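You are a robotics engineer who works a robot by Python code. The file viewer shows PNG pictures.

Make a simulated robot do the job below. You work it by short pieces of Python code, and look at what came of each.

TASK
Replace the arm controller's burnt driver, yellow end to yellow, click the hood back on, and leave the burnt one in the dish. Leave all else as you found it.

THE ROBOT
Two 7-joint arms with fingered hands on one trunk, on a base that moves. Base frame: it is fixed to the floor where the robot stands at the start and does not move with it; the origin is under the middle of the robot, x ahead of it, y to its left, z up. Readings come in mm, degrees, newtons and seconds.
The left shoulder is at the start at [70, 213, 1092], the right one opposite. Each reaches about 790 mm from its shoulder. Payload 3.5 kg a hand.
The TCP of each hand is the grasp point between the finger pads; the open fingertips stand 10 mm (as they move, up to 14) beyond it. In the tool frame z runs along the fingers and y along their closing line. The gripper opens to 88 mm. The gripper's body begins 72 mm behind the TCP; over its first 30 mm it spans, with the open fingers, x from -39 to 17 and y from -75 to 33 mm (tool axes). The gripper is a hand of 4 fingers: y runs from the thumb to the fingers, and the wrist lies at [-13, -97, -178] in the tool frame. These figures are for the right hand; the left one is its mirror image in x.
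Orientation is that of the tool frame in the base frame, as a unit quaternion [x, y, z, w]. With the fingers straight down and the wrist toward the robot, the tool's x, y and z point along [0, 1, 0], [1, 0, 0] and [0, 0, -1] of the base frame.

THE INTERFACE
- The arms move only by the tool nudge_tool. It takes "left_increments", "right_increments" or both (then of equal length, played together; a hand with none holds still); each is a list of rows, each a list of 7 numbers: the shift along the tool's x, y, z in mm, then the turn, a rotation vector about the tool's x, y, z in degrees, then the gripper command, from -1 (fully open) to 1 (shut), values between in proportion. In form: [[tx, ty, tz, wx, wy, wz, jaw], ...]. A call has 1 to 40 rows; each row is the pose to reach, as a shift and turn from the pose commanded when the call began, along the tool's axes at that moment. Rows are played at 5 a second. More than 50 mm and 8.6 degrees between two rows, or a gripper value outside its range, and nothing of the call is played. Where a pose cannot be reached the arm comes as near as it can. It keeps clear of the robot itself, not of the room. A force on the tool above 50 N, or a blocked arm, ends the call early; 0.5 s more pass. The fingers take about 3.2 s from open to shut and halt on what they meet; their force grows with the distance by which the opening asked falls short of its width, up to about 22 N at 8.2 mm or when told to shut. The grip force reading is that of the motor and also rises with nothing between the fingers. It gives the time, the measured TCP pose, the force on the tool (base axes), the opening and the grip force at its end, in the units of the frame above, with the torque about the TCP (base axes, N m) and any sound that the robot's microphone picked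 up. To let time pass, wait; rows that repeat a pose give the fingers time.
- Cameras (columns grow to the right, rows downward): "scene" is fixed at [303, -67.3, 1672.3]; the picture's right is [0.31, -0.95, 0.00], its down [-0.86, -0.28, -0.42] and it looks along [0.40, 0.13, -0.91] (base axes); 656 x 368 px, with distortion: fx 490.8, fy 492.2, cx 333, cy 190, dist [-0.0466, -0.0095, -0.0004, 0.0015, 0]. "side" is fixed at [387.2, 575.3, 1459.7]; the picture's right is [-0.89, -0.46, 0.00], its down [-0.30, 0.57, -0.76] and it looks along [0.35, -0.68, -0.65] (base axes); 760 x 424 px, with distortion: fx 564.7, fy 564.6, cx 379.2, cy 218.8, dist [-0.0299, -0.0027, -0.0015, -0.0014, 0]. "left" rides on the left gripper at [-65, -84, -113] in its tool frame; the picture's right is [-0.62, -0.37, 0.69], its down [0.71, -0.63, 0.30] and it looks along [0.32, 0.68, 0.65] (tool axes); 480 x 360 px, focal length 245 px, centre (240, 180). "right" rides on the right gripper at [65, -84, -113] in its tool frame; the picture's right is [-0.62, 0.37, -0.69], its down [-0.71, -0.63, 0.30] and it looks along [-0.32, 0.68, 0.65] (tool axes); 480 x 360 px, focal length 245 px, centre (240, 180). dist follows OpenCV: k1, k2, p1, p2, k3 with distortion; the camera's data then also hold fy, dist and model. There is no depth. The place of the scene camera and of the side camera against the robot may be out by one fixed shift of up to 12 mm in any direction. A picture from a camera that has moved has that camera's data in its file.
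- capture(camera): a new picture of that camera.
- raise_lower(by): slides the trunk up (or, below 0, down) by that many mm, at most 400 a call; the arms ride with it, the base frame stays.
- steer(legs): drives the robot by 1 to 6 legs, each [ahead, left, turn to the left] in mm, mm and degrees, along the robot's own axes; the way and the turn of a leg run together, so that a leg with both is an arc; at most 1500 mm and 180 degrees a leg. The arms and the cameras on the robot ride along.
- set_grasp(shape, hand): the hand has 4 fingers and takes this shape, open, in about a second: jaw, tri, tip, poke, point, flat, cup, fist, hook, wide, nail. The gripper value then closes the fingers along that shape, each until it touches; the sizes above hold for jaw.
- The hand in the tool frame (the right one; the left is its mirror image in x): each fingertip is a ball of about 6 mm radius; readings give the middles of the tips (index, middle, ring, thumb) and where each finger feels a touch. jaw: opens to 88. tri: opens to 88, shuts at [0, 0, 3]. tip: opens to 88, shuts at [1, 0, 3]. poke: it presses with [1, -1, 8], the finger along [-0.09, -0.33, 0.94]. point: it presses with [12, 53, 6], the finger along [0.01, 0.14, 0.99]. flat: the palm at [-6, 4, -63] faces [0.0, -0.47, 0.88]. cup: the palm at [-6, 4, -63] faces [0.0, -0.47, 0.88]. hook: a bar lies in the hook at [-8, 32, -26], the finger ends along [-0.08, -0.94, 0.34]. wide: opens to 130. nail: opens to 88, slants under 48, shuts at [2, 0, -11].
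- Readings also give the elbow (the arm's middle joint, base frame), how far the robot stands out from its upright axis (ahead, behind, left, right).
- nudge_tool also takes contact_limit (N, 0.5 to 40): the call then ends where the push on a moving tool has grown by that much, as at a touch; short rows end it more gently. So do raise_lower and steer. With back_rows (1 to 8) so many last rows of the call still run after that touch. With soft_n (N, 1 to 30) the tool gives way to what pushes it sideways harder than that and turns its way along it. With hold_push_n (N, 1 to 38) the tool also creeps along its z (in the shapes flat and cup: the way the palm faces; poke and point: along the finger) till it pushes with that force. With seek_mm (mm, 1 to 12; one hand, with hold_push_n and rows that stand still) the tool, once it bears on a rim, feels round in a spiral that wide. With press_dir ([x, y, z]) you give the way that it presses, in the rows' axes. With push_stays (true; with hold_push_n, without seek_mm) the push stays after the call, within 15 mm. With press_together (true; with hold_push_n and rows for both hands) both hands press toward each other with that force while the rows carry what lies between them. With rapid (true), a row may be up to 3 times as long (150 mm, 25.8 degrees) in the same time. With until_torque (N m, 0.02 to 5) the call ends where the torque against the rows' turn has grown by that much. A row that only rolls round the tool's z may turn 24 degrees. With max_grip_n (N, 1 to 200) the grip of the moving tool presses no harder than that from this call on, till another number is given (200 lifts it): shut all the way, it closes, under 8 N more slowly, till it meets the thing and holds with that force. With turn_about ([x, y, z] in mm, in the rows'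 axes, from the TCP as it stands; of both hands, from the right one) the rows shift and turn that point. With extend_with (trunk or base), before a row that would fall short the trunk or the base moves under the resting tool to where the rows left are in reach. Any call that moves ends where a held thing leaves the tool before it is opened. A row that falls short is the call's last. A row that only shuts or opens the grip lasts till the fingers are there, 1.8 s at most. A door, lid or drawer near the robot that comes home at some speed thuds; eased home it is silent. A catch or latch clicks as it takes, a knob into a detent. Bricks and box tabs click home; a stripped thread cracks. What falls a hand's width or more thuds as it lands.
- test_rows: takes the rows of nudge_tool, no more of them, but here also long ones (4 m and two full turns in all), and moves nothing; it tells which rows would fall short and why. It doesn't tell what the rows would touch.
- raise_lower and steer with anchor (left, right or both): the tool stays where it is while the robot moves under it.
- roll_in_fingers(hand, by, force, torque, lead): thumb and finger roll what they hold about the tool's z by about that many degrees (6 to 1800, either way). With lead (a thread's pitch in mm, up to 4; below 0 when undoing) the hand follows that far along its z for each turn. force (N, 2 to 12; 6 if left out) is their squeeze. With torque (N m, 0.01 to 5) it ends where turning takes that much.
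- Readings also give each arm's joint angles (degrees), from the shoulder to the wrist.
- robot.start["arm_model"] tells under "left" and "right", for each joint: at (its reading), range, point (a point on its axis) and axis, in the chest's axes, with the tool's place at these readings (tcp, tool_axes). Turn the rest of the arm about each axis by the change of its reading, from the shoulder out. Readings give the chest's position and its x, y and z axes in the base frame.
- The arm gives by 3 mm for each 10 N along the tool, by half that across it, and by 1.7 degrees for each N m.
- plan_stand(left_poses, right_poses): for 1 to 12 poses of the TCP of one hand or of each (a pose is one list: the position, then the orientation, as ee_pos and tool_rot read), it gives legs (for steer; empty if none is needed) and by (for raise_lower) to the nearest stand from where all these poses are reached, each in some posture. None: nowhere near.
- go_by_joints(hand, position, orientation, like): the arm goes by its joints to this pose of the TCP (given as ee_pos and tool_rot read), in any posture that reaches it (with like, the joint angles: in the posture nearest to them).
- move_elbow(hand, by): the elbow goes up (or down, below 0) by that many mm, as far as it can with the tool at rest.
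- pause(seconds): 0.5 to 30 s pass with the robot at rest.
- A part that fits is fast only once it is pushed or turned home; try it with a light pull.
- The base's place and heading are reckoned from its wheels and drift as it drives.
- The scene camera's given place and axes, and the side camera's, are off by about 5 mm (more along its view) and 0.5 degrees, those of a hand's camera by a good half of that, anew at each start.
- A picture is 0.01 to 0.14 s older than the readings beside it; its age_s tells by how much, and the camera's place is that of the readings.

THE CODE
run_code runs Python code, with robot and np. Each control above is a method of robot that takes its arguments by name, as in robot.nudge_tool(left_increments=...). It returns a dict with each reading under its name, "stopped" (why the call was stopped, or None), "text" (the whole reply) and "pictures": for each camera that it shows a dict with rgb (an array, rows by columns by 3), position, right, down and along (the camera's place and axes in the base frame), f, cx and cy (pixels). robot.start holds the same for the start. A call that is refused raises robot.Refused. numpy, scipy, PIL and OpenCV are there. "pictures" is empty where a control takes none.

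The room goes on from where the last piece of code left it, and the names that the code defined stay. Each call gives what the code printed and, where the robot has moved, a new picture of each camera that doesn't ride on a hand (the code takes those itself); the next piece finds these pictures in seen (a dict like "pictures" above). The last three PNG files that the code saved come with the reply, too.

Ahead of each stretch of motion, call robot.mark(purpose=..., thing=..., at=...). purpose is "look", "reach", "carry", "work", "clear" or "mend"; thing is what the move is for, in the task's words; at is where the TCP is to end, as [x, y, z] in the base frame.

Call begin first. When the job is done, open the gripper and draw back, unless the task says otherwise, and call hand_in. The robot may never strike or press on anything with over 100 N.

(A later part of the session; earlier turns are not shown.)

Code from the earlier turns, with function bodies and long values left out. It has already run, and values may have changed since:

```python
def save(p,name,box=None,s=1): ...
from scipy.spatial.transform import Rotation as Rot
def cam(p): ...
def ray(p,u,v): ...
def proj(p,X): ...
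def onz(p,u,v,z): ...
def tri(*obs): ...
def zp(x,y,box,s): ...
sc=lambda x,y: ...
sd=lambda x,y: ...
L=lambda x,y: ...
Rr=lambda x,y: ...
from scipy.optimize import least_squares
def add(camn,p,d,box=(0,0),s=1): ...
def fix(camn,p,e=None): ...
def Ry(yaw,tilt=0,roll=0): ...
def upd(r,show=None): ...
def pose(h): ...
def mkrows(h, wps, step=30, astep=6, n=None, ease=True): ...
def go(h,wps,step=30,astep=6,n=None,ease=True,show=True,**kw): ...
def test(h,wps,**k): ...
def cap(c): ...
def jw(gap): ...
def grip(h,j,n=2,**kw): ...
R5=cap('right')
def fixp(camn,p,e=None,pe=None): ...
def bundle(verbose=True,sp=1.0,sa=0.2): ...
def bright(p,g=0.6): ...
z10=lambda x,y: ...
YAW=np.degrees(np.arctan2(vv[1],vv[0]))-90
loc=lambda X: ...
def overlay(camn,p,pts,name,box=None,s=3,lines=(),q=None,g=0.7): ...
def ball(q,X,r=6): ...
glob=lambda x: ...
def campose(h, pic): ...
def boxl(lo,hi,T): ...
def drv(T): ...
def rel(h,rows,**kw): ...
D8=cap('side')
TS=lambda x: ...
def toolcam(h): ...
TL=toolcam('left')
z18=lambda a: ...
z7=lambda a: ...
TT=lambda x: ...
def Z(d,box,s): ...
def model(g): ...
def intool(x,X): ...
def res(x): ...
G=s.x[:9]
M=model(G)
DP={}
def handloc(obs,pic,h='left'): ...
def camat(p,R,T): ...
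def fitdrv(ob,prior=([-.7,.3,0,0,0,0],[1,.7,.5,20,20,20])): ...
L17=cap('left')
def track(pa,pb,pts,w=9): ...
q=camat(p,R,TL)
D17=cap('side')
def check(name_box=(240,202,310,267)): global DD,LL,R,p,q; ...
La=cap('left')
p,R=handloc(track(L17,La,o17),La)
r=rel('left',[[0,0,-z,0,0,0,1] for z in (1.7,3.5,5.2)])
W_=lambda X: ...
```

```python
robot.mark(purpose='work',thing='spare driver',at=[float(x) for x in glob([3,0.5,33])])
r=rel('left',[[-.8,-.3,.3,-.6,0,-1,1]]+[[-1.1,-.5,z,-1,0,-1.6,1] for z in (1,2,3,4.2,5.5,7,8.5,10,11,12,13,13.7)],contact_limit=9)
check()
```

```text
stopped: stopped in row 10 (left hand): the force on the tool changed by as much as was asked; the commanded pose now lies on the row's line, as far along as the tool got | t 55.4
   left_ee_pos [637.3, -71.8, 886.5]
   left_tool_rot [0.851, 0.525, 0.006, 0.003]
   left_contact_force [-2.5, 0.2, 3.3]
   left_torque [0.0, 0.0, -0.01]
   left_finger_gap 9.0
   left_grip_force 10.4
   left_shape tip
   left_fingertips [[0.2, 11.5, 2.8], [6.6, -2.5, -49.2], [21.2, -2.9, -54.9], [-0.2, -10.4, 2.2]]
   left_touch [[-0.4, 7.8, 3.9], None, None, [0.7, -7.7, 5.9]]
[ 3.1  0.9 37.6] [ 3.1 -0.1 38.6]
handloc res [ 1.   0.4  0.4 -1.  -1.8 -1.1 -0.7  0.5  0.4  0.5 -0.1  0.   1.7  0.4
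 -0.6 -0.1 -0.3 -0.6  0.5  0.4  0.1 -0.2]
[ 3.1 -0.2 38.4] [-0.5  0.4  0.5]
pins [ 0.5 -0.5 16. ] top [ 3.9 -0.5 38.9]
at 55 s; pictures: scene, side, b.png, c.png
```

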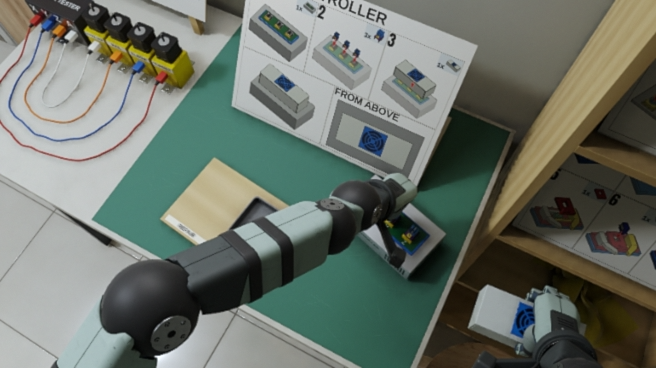

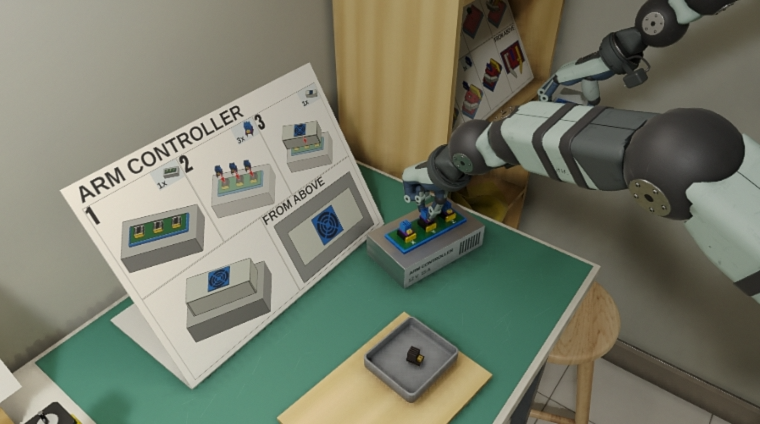

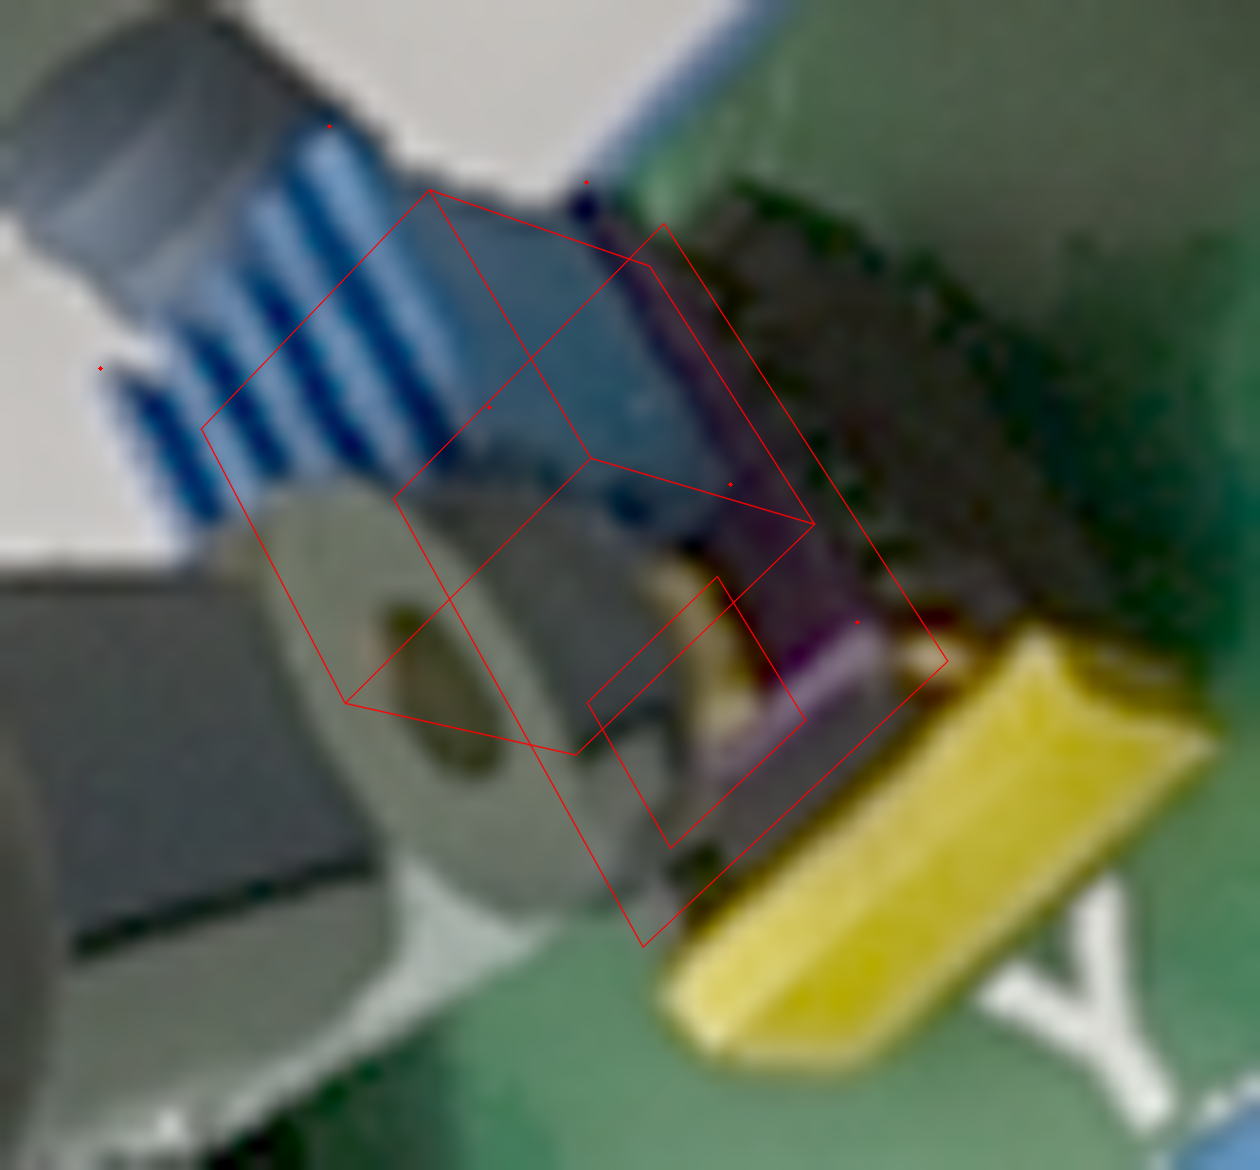

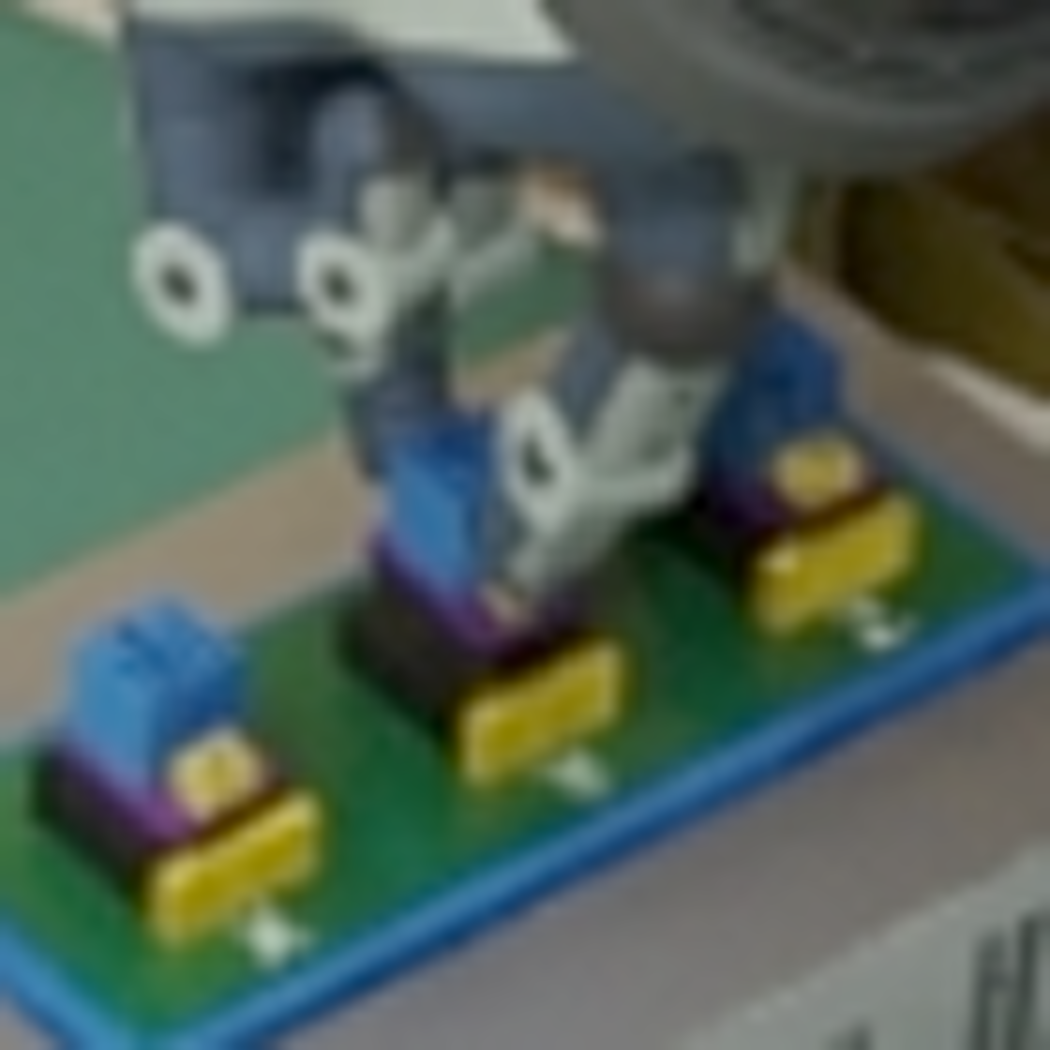

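```python
robot.mark(purpose='mend',thing='spare driver',at=[float(x) for x in glob([3,0.5,33])])
r=rel('left',[[.2,-.5,-.8,0,0,0,1],[.4,-1.0,-1.0,0,0,0,1],[.5,-1.3,-.5,0,0,0,1],[.5,-1.3,.3,0,0,0,1],[.5,-1.3,1,0,0,0,1]],contact_limit=5)
check()
```

```text
stopped: None | t 56.6
   left_ee_pos [636.3, -72.8, 885.5]
   left_tool_rot [0.85, 0.526, 0.006, 0.004]
   left_contact_force [0.6, -0.5, 5.8]
   left_torque [0.02, -0.03, 0.0]
   left_finger_gap 9.0
   left_grip_force 10.4
   left_shape tip
   left_fingertips [[0.2, 11.5, 2.8], [6.6, -2.5, -49.2], [21.2, -2.9, -54.9], [0.1, -8.9, 1.6]]
   left_touch [[1.0, 7.8, 3.1], None, None, [1.6, -6.7, 5.1]]
[ 2.7 -0.4 36.6] [ 1.   0.7 37.2]
handloc res [ 1.2 -0.1  0.1 -1.1 -1.7 -1.3 -0.9  0.7  0.3  0.4 -0.   0.5  1.6  0.4
 -0.5  0.1 -0.7 -0.2  1.4  0.2  0.1 -0.2]
[ 1.5 -0.2 38. ] [-0.6  0.4  0.4]
pins [-1.1 -0.5 15.5] top [ 2.3 -0.6 38.5]
at 57 s; pictures: scene, side, b.png, c.png
```

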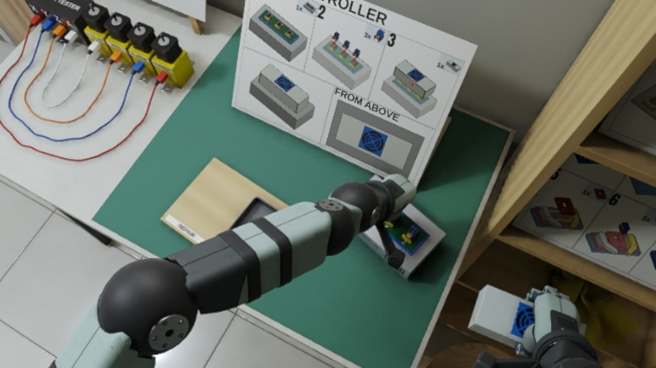

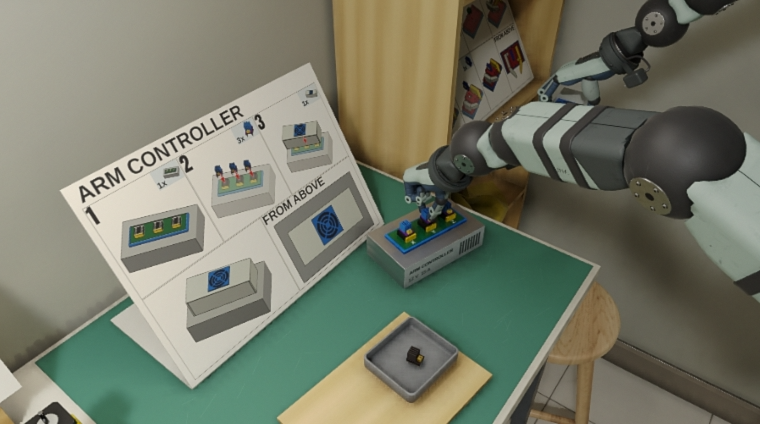

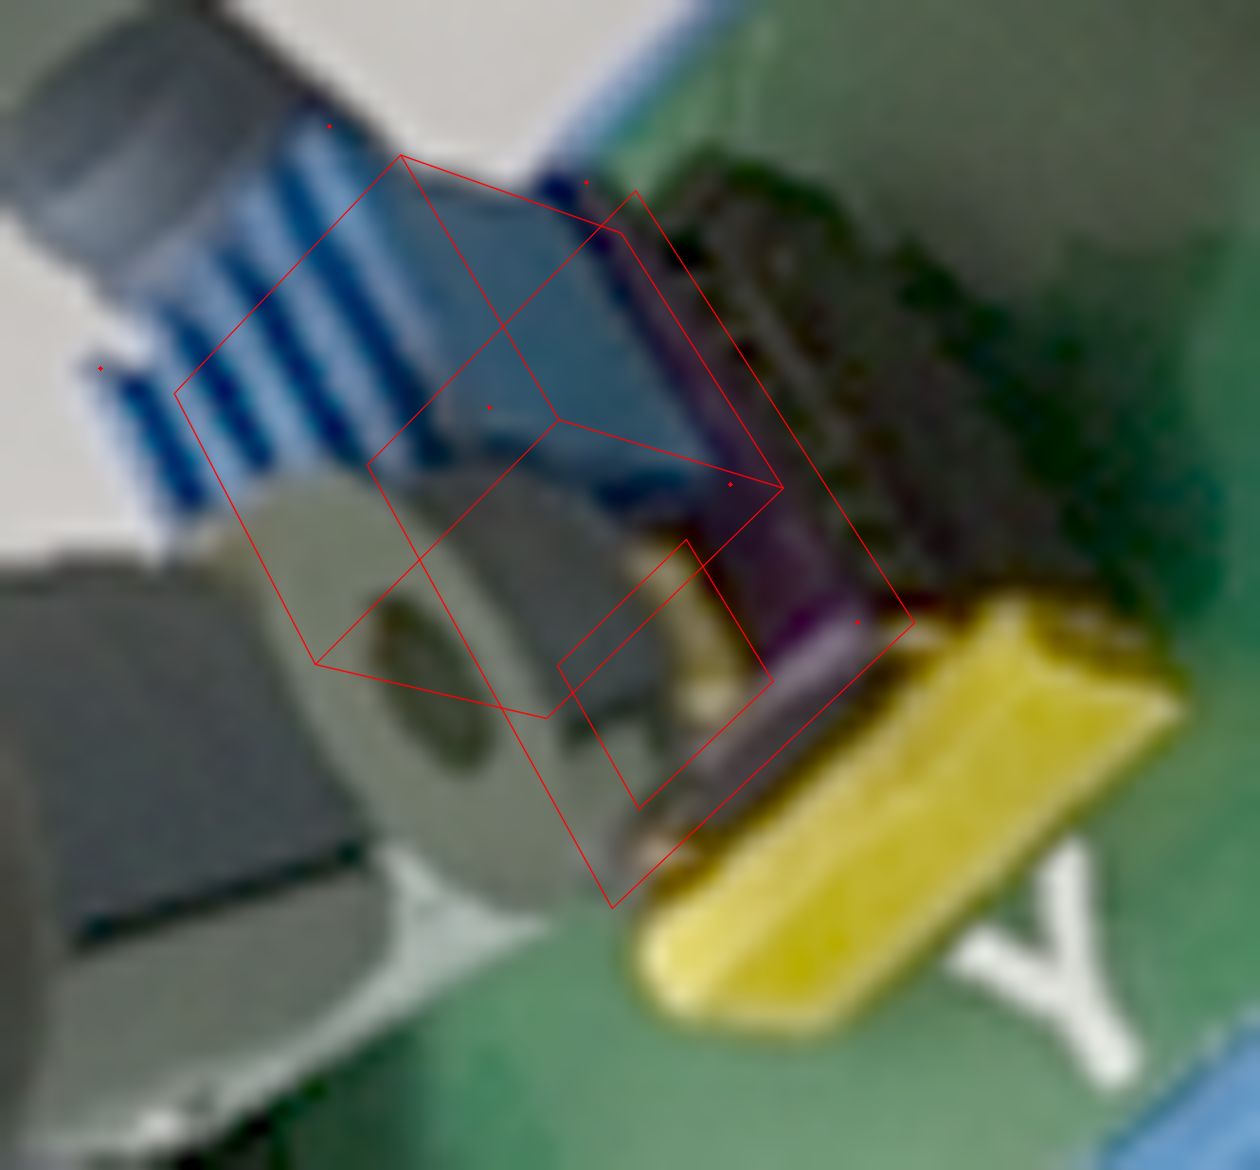

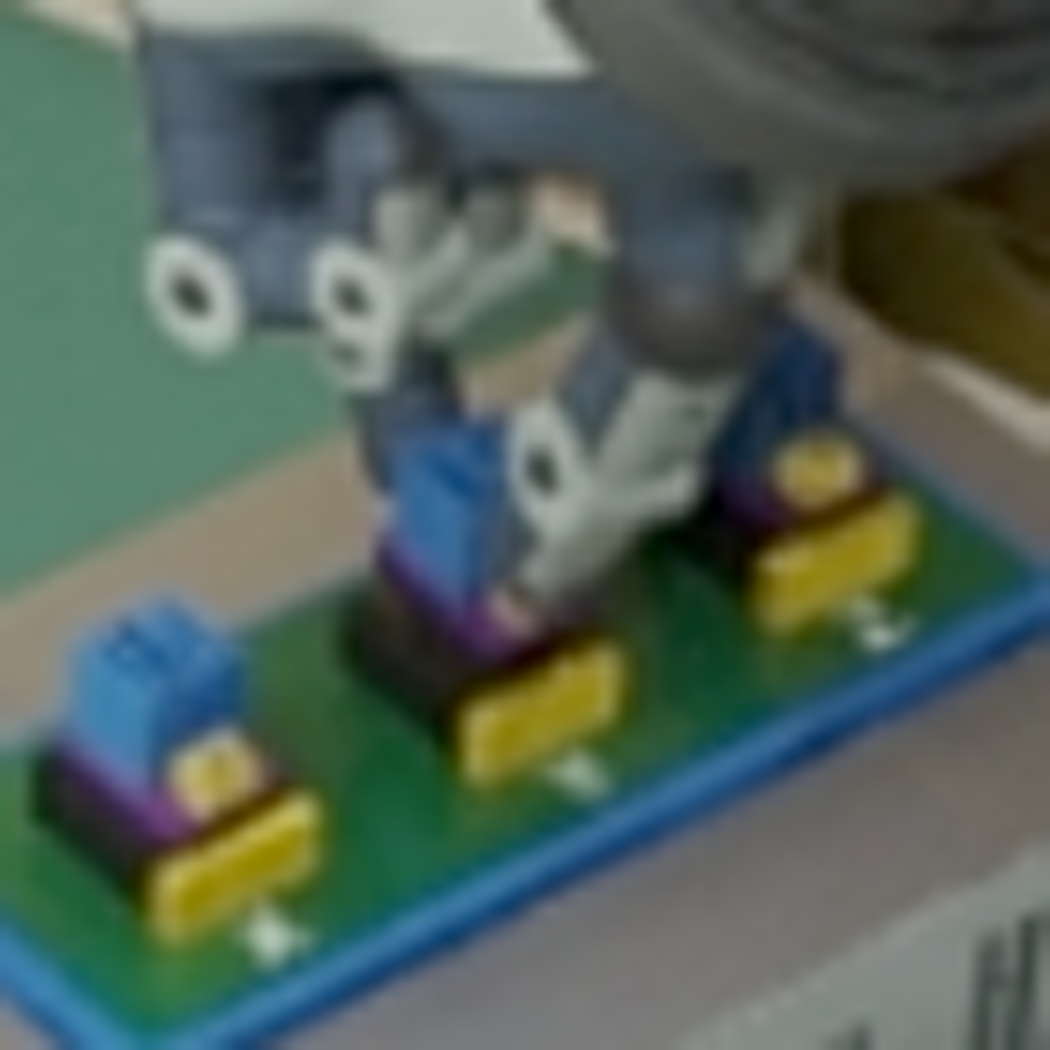

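```python
from scipy.ndimage import map_coordinates, gaussian_filter
L20=LL
def prep(pic,s=.6): return np.stack([gaussian_filter(((pic['rgb'][...,c]/255.)**.7),s) for c in range(3)])
def samp(I,uv): return np.stack([map_coordinates(I[c],[uv[:,1],uv[:,0]],order=3,mode='nearest') for c in range(3)],1)
def grid(us,vs,zs): return np.array([[u,v,z] for u in np.atleast_1d(us) for v in np.atleast_1d(vs) for z in np.atleast_1d(zs)])
ar=lambda a,b,s=.5:np.arange(a,b+1e-6,s)
XD=np.r_[grid(ar(2,10.2),ar(-6.3,7),33.6),grid(ar(-3,1.5),ar(-6.3,-2),33.6),grid(ar(-3.5,10.2),-6.3,ar(21,33.3,.7)),grid(ar(-10.8,10.3),ar(-8.6,-6.6),20.7),grid(ar(-10.8,-3.5),ar(-6.1,-1),20.7)]
XC=np.r_[grid(ar(-14,-8.5,.7),ar(-11,11,.7),16.5),grid(ar(-22,-11,.7),ar(-11,11,.7),8.5),grid(ar(-14,-8.5,.7),ar(-53,-31,.7),16.5),grid(ar(-22,-11,.7),ar(-53,-31,.7),8.5),grid(ar(-3,10,.7),ar(-48,-35.5,.7),33.6),grid(ar(-10,-3,.7),ar(-46,-38,.7),23.8),grid(ar(-14,-8.5,.7),ar(31,53,.7),16.5),grid(ar(-22,-11,.7),ar(31,53,.7),8.5),grid(ar(-28,-21,.7),ar(-68,68,3),6.5),grid(ar(-26,26,2),ar(-69,-61,.7),6.5),grid(ar(22,28,.7),ar(-66,-8,3),6.5)]
def align(ref,new,Xt,prior,cen):
    # Xt: points in the tool frame of ref; gives the rigid change
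    a=samp(prep(ref),proj(TL,Xt)); I=prep(new)
    mv=lambda y,X:Rot.from_rotvec(np.radians(y[3:6])).apply(X-cen)+cen+y[:3]
    y=np.r_[prior[0],1,0]
    for sg in(2.5,1.2,.6):
        a=samp(prep(ref,sg),proj(TL,Xt)); I=prep(new,sg)
        f=lambda y:np.r_[((samp(I,proj(TL,mv(y,Xt)))*y[6]+y[7]-a)/.08).ravel(),(y[:6]-prior[0])/np.array(prior[1])]
        s=least_squares(f,y,loss='soft_l1',f_scale=.7,diff_step=None,max_nfev=25); y=s.x
    return y,(lambda X:mv(y,X)),np.sqrt(np.mean(s.fun**2))
pa,Ra=glob([3.2,.5,33.4]),Ry(YAW)*Rot.from_rotvec(np.radians([.6,.4,1.8]))
seat_t=lambda X:Ra.inv().apply(glob(np.array(X,float))-pa)
def offset(pic,p,R):
    cen=seat_t([0,0,20]); y0=np.r_[R.inv().apply(glob([0,0,20])-p)-cen,np.degrees((R.inv()*Ra).as_rotvec())]
    yc,fc,e1=align(La,pic,seat_t(XC),(y0,[.3,.3,.3,.05,.05,.05]),cen)
    yd,fd,e2=align(La,pic,seat_t(XD+[.3,0,0]),(np.zeros(6),[.4,.4,.1,2,2,2]),np.array([0,0,2.5]))
    Rc=Rot.from_rotvec(np.radians(yc[3:6]))
    back=lambda X:loc(pa+Ra.apply(Rc.inv().apply(fd(seat_t(X))-cen-yc[:3])+cen))-np.array(X)
    with np.printoptions(precision=2):
        print('ctrl',yc[:6],e1,'drv',yd[:6],e2)
        for k,X in dict(mid=[0,0,10.6],nr=M['G'],nl=M['H'],fr=M['G2'],top=[3.15,0,33.6]).items(): print(k,back(X))
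offset(L20,p,R)
p17,R17=glob([3.5,.1,39.3]),Ry(YAW)*Rot.from_rotvec(np.radians([.7,.4,1.8]))
offset(L17,p17,R17)
```

```text
ctrl [0.83 1.51 4.6  1.28 0.12 1.37] 0.3206814479430739 drv [ 0.28  0.92 -0.61  4.37  0.33 -0.23] 0.4267511051692062
mid [-1.99 -0.48  5.46]
nr [-1.79 -0.73  5.89]
nl [-2.15 -0.73  5.96]
fr [-1.83 -0.23  4.95]
top [-0.76 -0.48  5.25]
ctrl [ 0.36 -0.22  5.83  0.01 -0.05 -0.04] 0.38843695959963215 drv [-0.06  0.33  0.02  3.95  1.4  -2.46] 0.4106456215235565
mid [-0.76 -0.1   6.06]
nr [-0.47 -0.47  6.46]
nl [-0.99 -0.49  6.83]
fr [-0.53  0.29  5.29]
top [ 0.79 -0.57  5.79]
at 57 s; pictures: none, as the robot has not moved
```

```python
XD=np.r_[grid(ar(3,9.7),ar(-6.3,6.8),33.6),grid(ar(-3,2.5),ar(-6.3,-2.5),33.6),grid(ar(-3.5,9.2),-6.3,ar(21,33.3,.7)),grid(ar(-9.8,9.3),ar(-7.7,-6.6),20.7),grid(ar(-9.8,-3.5),ar(-6.1,0),20.7),grid(-3,ar(-6,-3),ar(21,33,.7))]
offset(L20,p,R); offset(L17,p17,R17)
ds=fitdrv(Z(dict(A=(110,380),B=(340,128),Cn=(500,412),Dn=(742,480),E=(583,185),F=(872,618)),(240,202),18),(DP['L16'],[1,1,.3,2,2,4]))
ps,Rs=glob([3.2,.3,33.9]),Ry(YAW)*Rot.from_rotvec(np.radians([.7,.5,1.8]))
dn=fitdrv(Z(dict(A=(75,352),B=(312,108),Cn=(462,402),Dn=(708,468),E=(555,168),F=(843,605)),(240,202),18),(DP['L16']+[0,0,-.4,0,0,0],[1,1,.3,2,2,4]))
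print(ds,dn)
for k,X in dict(mid=[0,0,10.6],nr=M['G'],nl=M['H'],fr=M['G2'],top=[3.15,0,33.6]).items():
    a=loc(ps+Rs.apply(intool(ds,X)));b=loc(p+R.apply(intool(dn,X))); print(k,a-X,b-X,b-a)
a=np.concatenate([bright(x,.45)[202:267,255:310] for x in (L17,L20)],1); save(a,'a.png',None,14)
a=np.concatenate([bright(x,.6)[205:236,413:441] for x in (D17,DD,D8)],1); save(a,'b.png',None,18)
R20=cap('right'); a=np.concatenate([bright(x,.5)[0:30,25:90] for x in (R5,R20)],0); save(a,'c.png',None,16)
```

```text
ctrl [0.83 1.51 4.6  1.28 0.12 1.37] 0.3206814479430739 drv [ 0.45  1.06 -0.3   1.95  0.05  1.  ] 0.33917992198783153
mid [-1.01 -0.34  4.99]
nr [-0.96 -0.4   5.1 ]
nl [-1.05 -0.4   5.09]
fr [-0.97 -0.29  4.9 ]
top [-0.74 -0.3   4.96]
ctrl [ 0.36 -0.22  5.83  0.01 -0.05 -0.04] 0.38843695959963215 drv [-0.05  0.29  0.05  2.03  1.13 -1.37] 0.3663808083158285
mid [-0.14 -0.12  5.89]
nr [ 0.01 -0.32  6.05]
nl [-0.27 -0.33  6.33]
fr [-0.    0.09  5.45]
top [ 0.66 -0.54  5.76]
[-0.5  0.4 -0.4  0.4 -0.3 -1. ] [-0.1  1.5 -0.9 -0.1 -0.4  0.3]
mid [ 0.1 -0.1  0.7] [ 0.  -0.3  5.3] [-0.  -0.2  4.6]
nr [-0.   0.   0.9] [-0.  -0.2  5.2] [-0.  -0.2  4.3]
nl [0.1 0.  0.9] [ 0.1 -0.2  5.2] [-0.  -0.2  4.3]
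fr [-0.  -0.2  0.6] [-0.  -0.4  5.4] [ 0.  -0.2  4.9]
top [ 0.5 -0.2  0.7] [-0.2 -0.3  5.3] [-0.7 -0.1  4.7]
at 57 s; pictures: a.png, b.png, c.png
```

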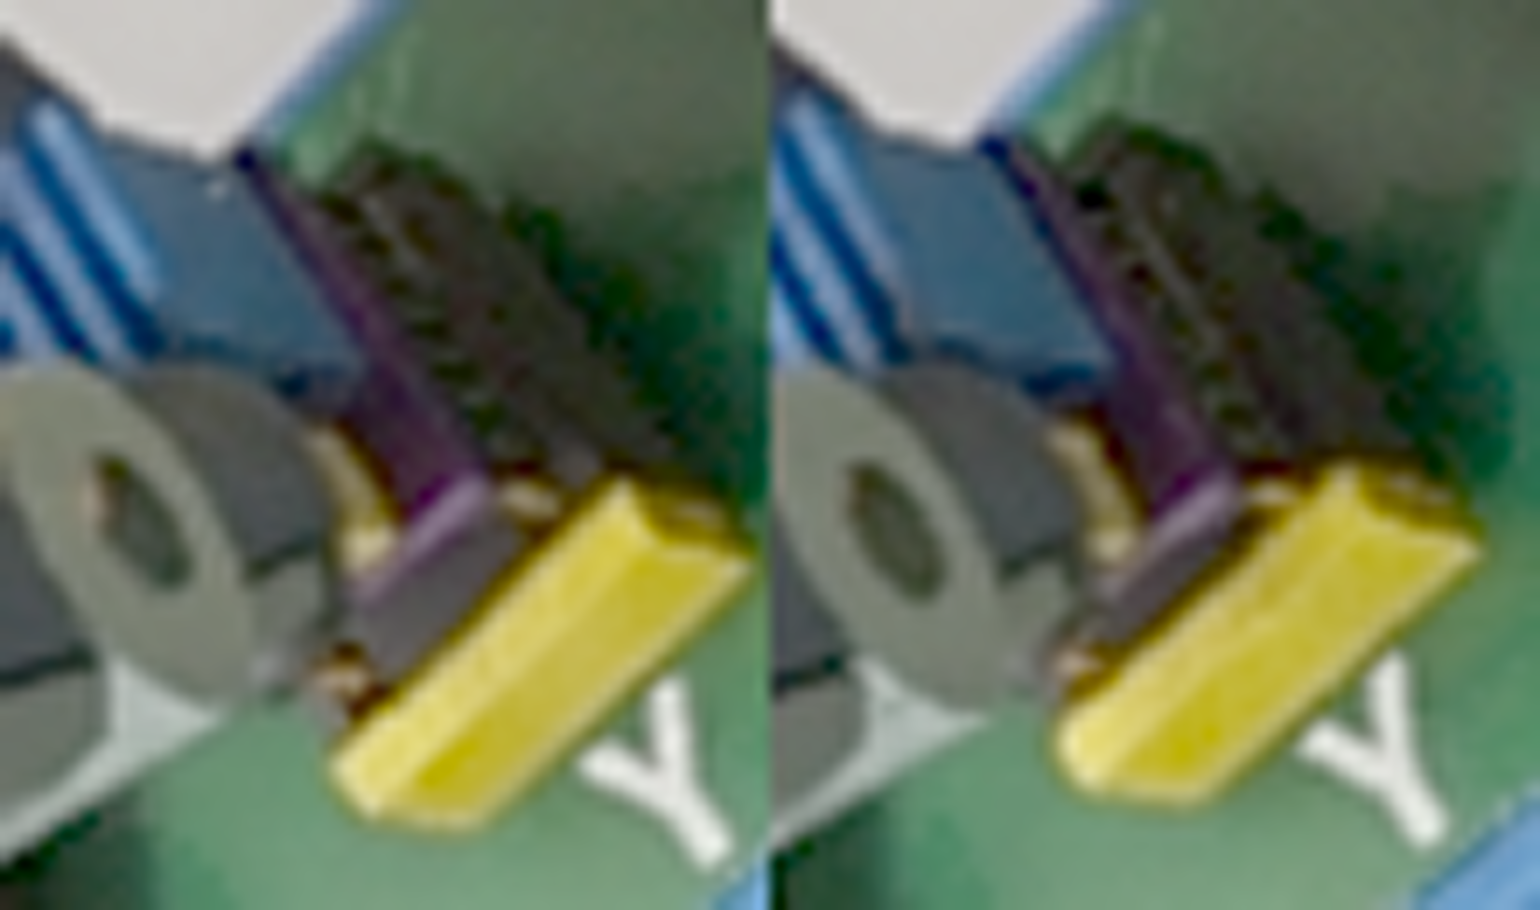

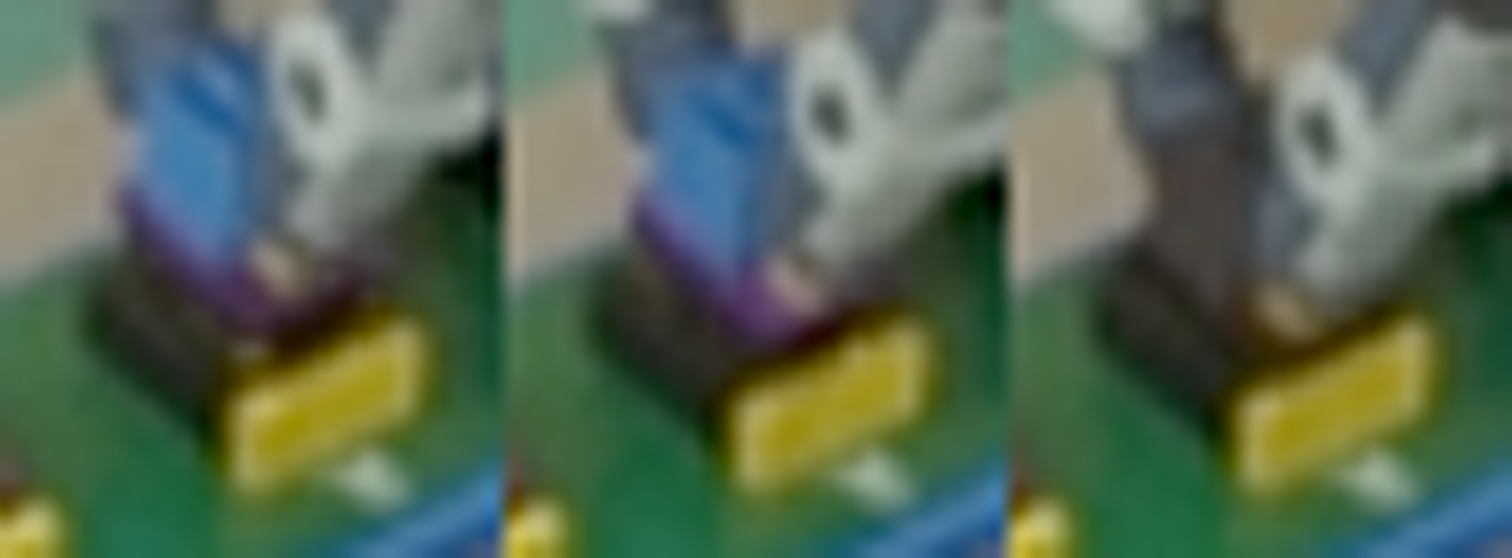

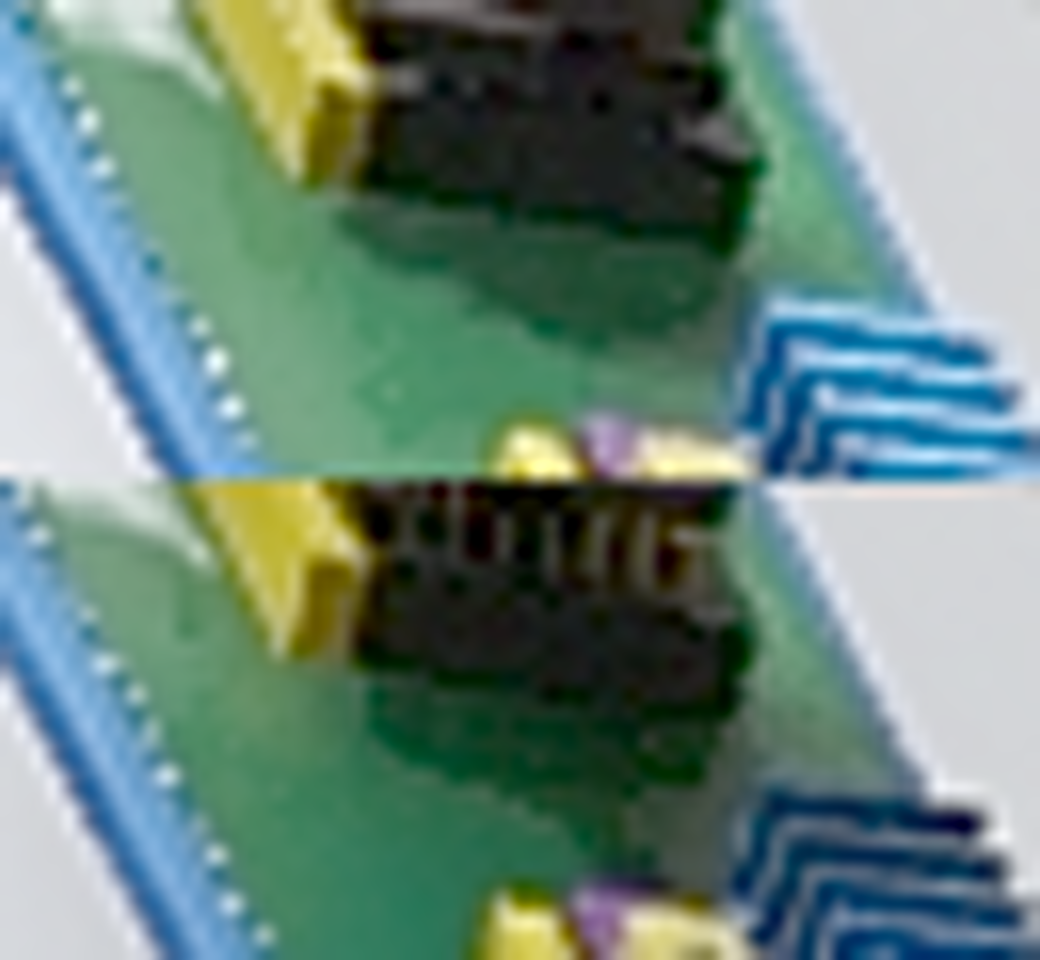

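```python
r=rel('left',[[.1,0,-2.5,0,0,0,1],[.4,.2,-4.5,0,0,0,1],[.8,.4,-4.6,0,0,0,1],[.9,.5,-3.8,0,0,0,1],[.9,.5,-2.8,0,0,0,1],[.9,.5,-1.8,0,0,0,1]])
check(); offset(LL,p,R)
```

```text
stopped: None | t 58.1
   left_ee_pos [635.1, -70.9, 885.7]
   left_tool_rot [0.851, 0.526, 0.005, 0.003]
   left_contact_force [-0.4, -0.5, 0.6]
   left_torque [0.02, -0.01, 0.0]
   left_finger_gap 8.8
   left_grip_force 9.7
   left_shape tip
   left_fingertips [[0.2, 11.5, 2.8], [6.6, -2.5, -49.2], [21.2, -2.9, -54.9], [0.3, -10.1, 1.3]]
   left_touch [[0.5, 7.7, 3.9], None, None, [1.1, -7.2, 5.2]]
[ 0.7  0.8 36.8] [ 1.1  1.4 36.7]
handloc res [ 1.1  0.3  0.2 -1.1 -1.9 -1.4 -1.   0.4  0.1  0.6 -0.2  0.3  1.6  0.1
 -0.1  0.1  0.3 -1.   1.1  0.3  0.  -0.1]
[ 1.4  0.5 37.7] [-0.4  0.4  0.4]
pins [-1.2  0.2 15.2] top [ 2.3  0.1 38.2]
ctrl [0.12 1.5  4.14 1.07 0.11 1.35] 0.33741608121916883 drv [0.07 0.76 0.01 0.36 0.19 1.06] 0.3511617114304402
mid [-0.74  0.05  4.14]
nr [-0.7   0.    4.02]
nl [-0.77  0.    4.03]
fr [-0.7   0.09  4.24]
top [-1.02  0.04  4.17]
at 58 s; pictures: scene, side, b.png, c.png
```

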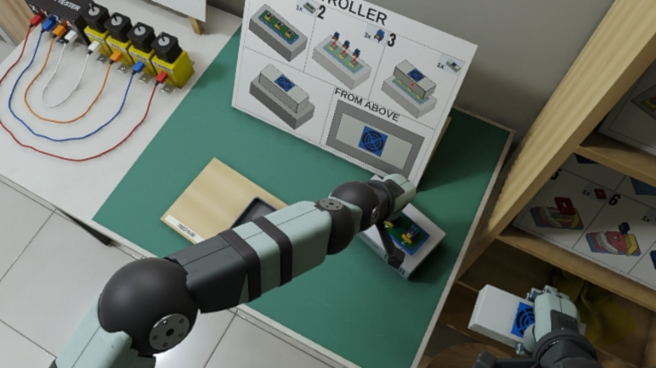

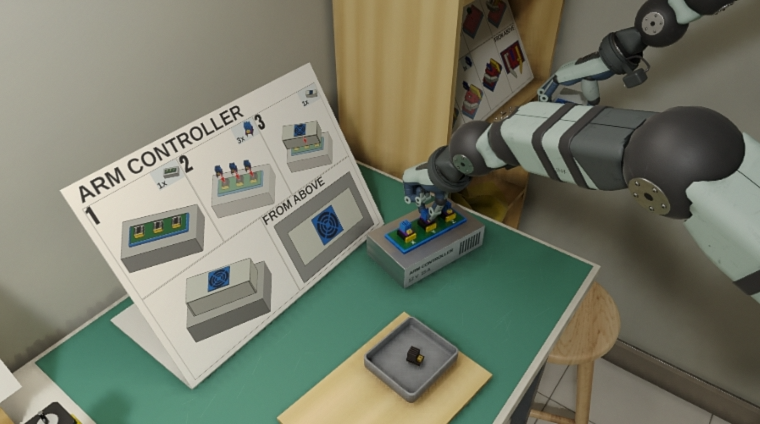

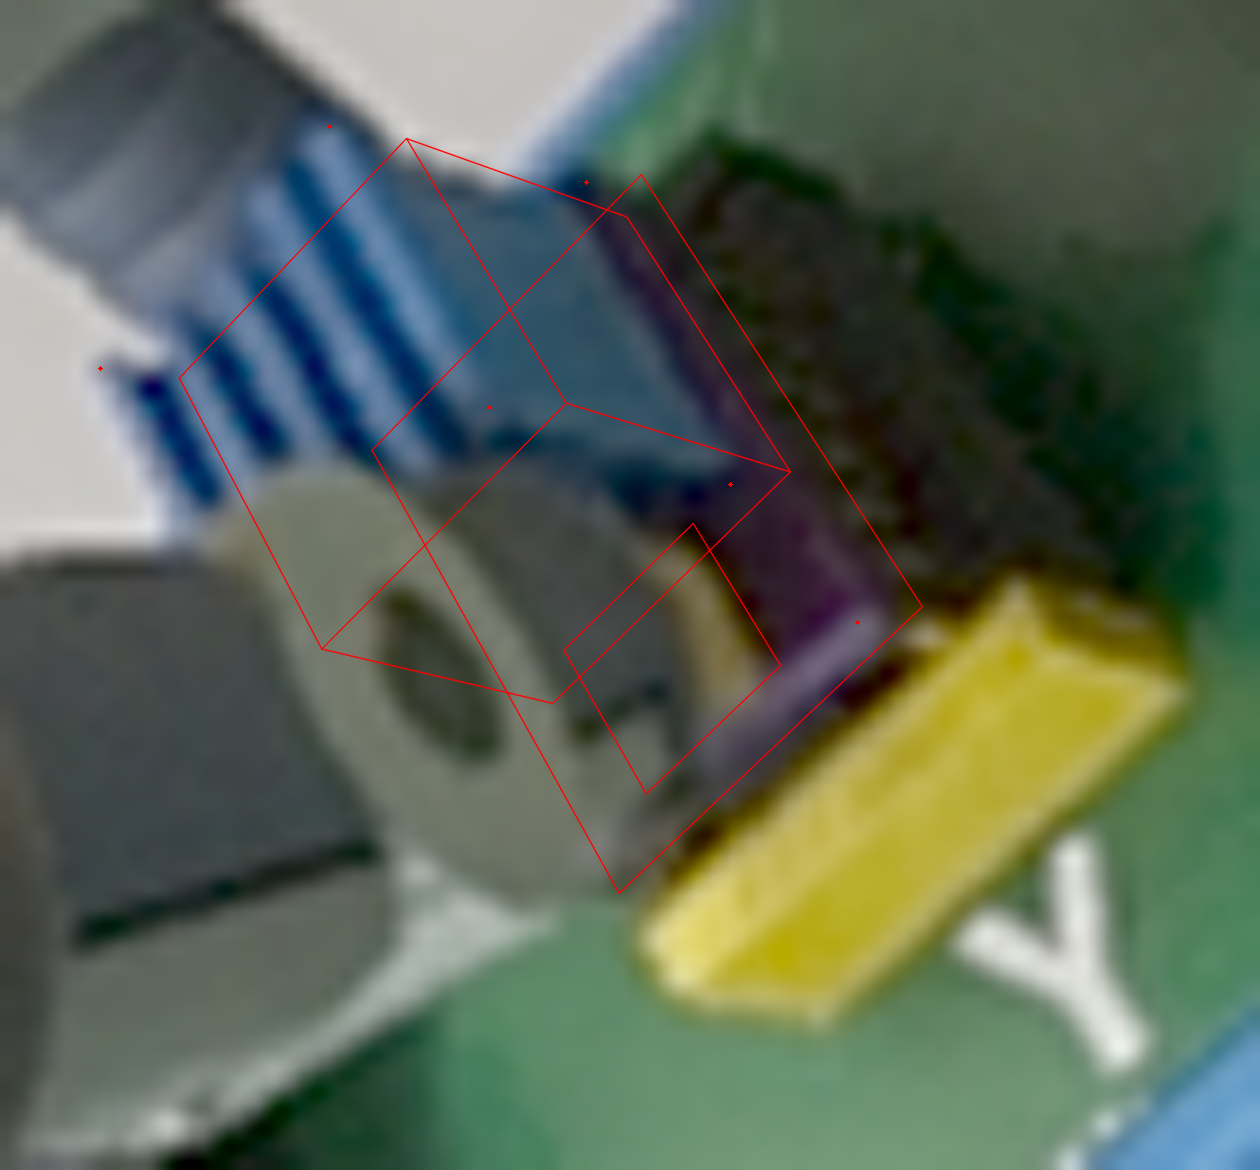

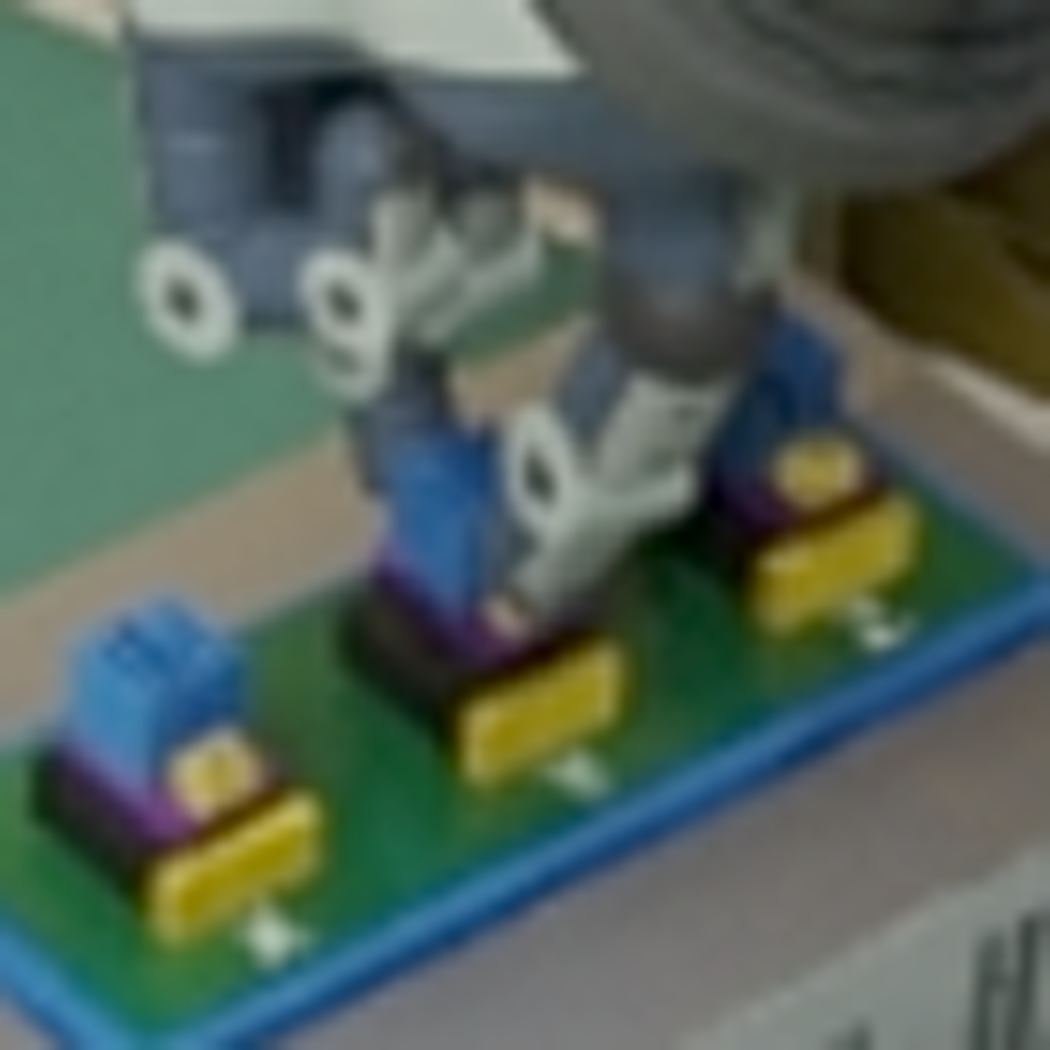

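```python
robot.mark(purpose='work',thing='spare driver',at=[float(x) for x in glob([3,0.5,33])])
r=rel('left',[[0,.3,z,0,0,0,1] for z in (1,2,3.2,4.4,5.6,6.8,8,9,10,10.6)],contact_limit=10)
check(); offset(LL,p,R)
```

```text
stopped: None | t 60.3
   left_ee_pos [635.8, -70.8, 881.0]
   left_tool_rot [0.851, 0.526, 0.006, 0.005]
   left_contact_force [-1.5, -1.4, 8.3]
   left_torque [0.03, 0.11, -0.01]
   left_finger_gap 7.9
   left_grip_force 10.4
   left_shape tip
   left_fingertips [[-0.1, 11.9, 4.4], [6.6, -2.5, -49.2], [21.2, -2.9, -54.9], [-0.9, -8.2, 2.1]]
   left_touch [[0.8, 8.5, 4.8], None, None, [0.2, -8.2, 6.8]]
   heard snap
[ 1.3  1.2 32.1] [ 2.6 -0.3 32.5]
handloc res [ 0.9  0.4  0.1 -1.2 -2.  -1.7 -0.8  0.7  0.2  0.6 -0.   0.2  1.6  0.3
 -0.4  0.3  0.1  0.5  1.4  0.3  0.   0.1]
[ 1.8  0.8 33.4] [-0.6  0.4  0.5]
pins [-0.7  0.5 10.9] top [ 2.7  0.5 33.9]
ctrl [-0.26  1.12 -0.12  1.25  0.18  1.34] 0.3579875754403099 drv [-0.21  1.03 -0.09  0.36 -0.05  0.32] 0.35176703848942587
mid [-0.01  0.02 -0.01]
nr [ 0.1  -0.14 -0.12]
nl [-0.12 -0.14 -0.17]
fr [0.1  0.17 0.15]
top [-0.37  0.17  0.03]
at 60 s; pictures: scene, side, b.png, c.png
```

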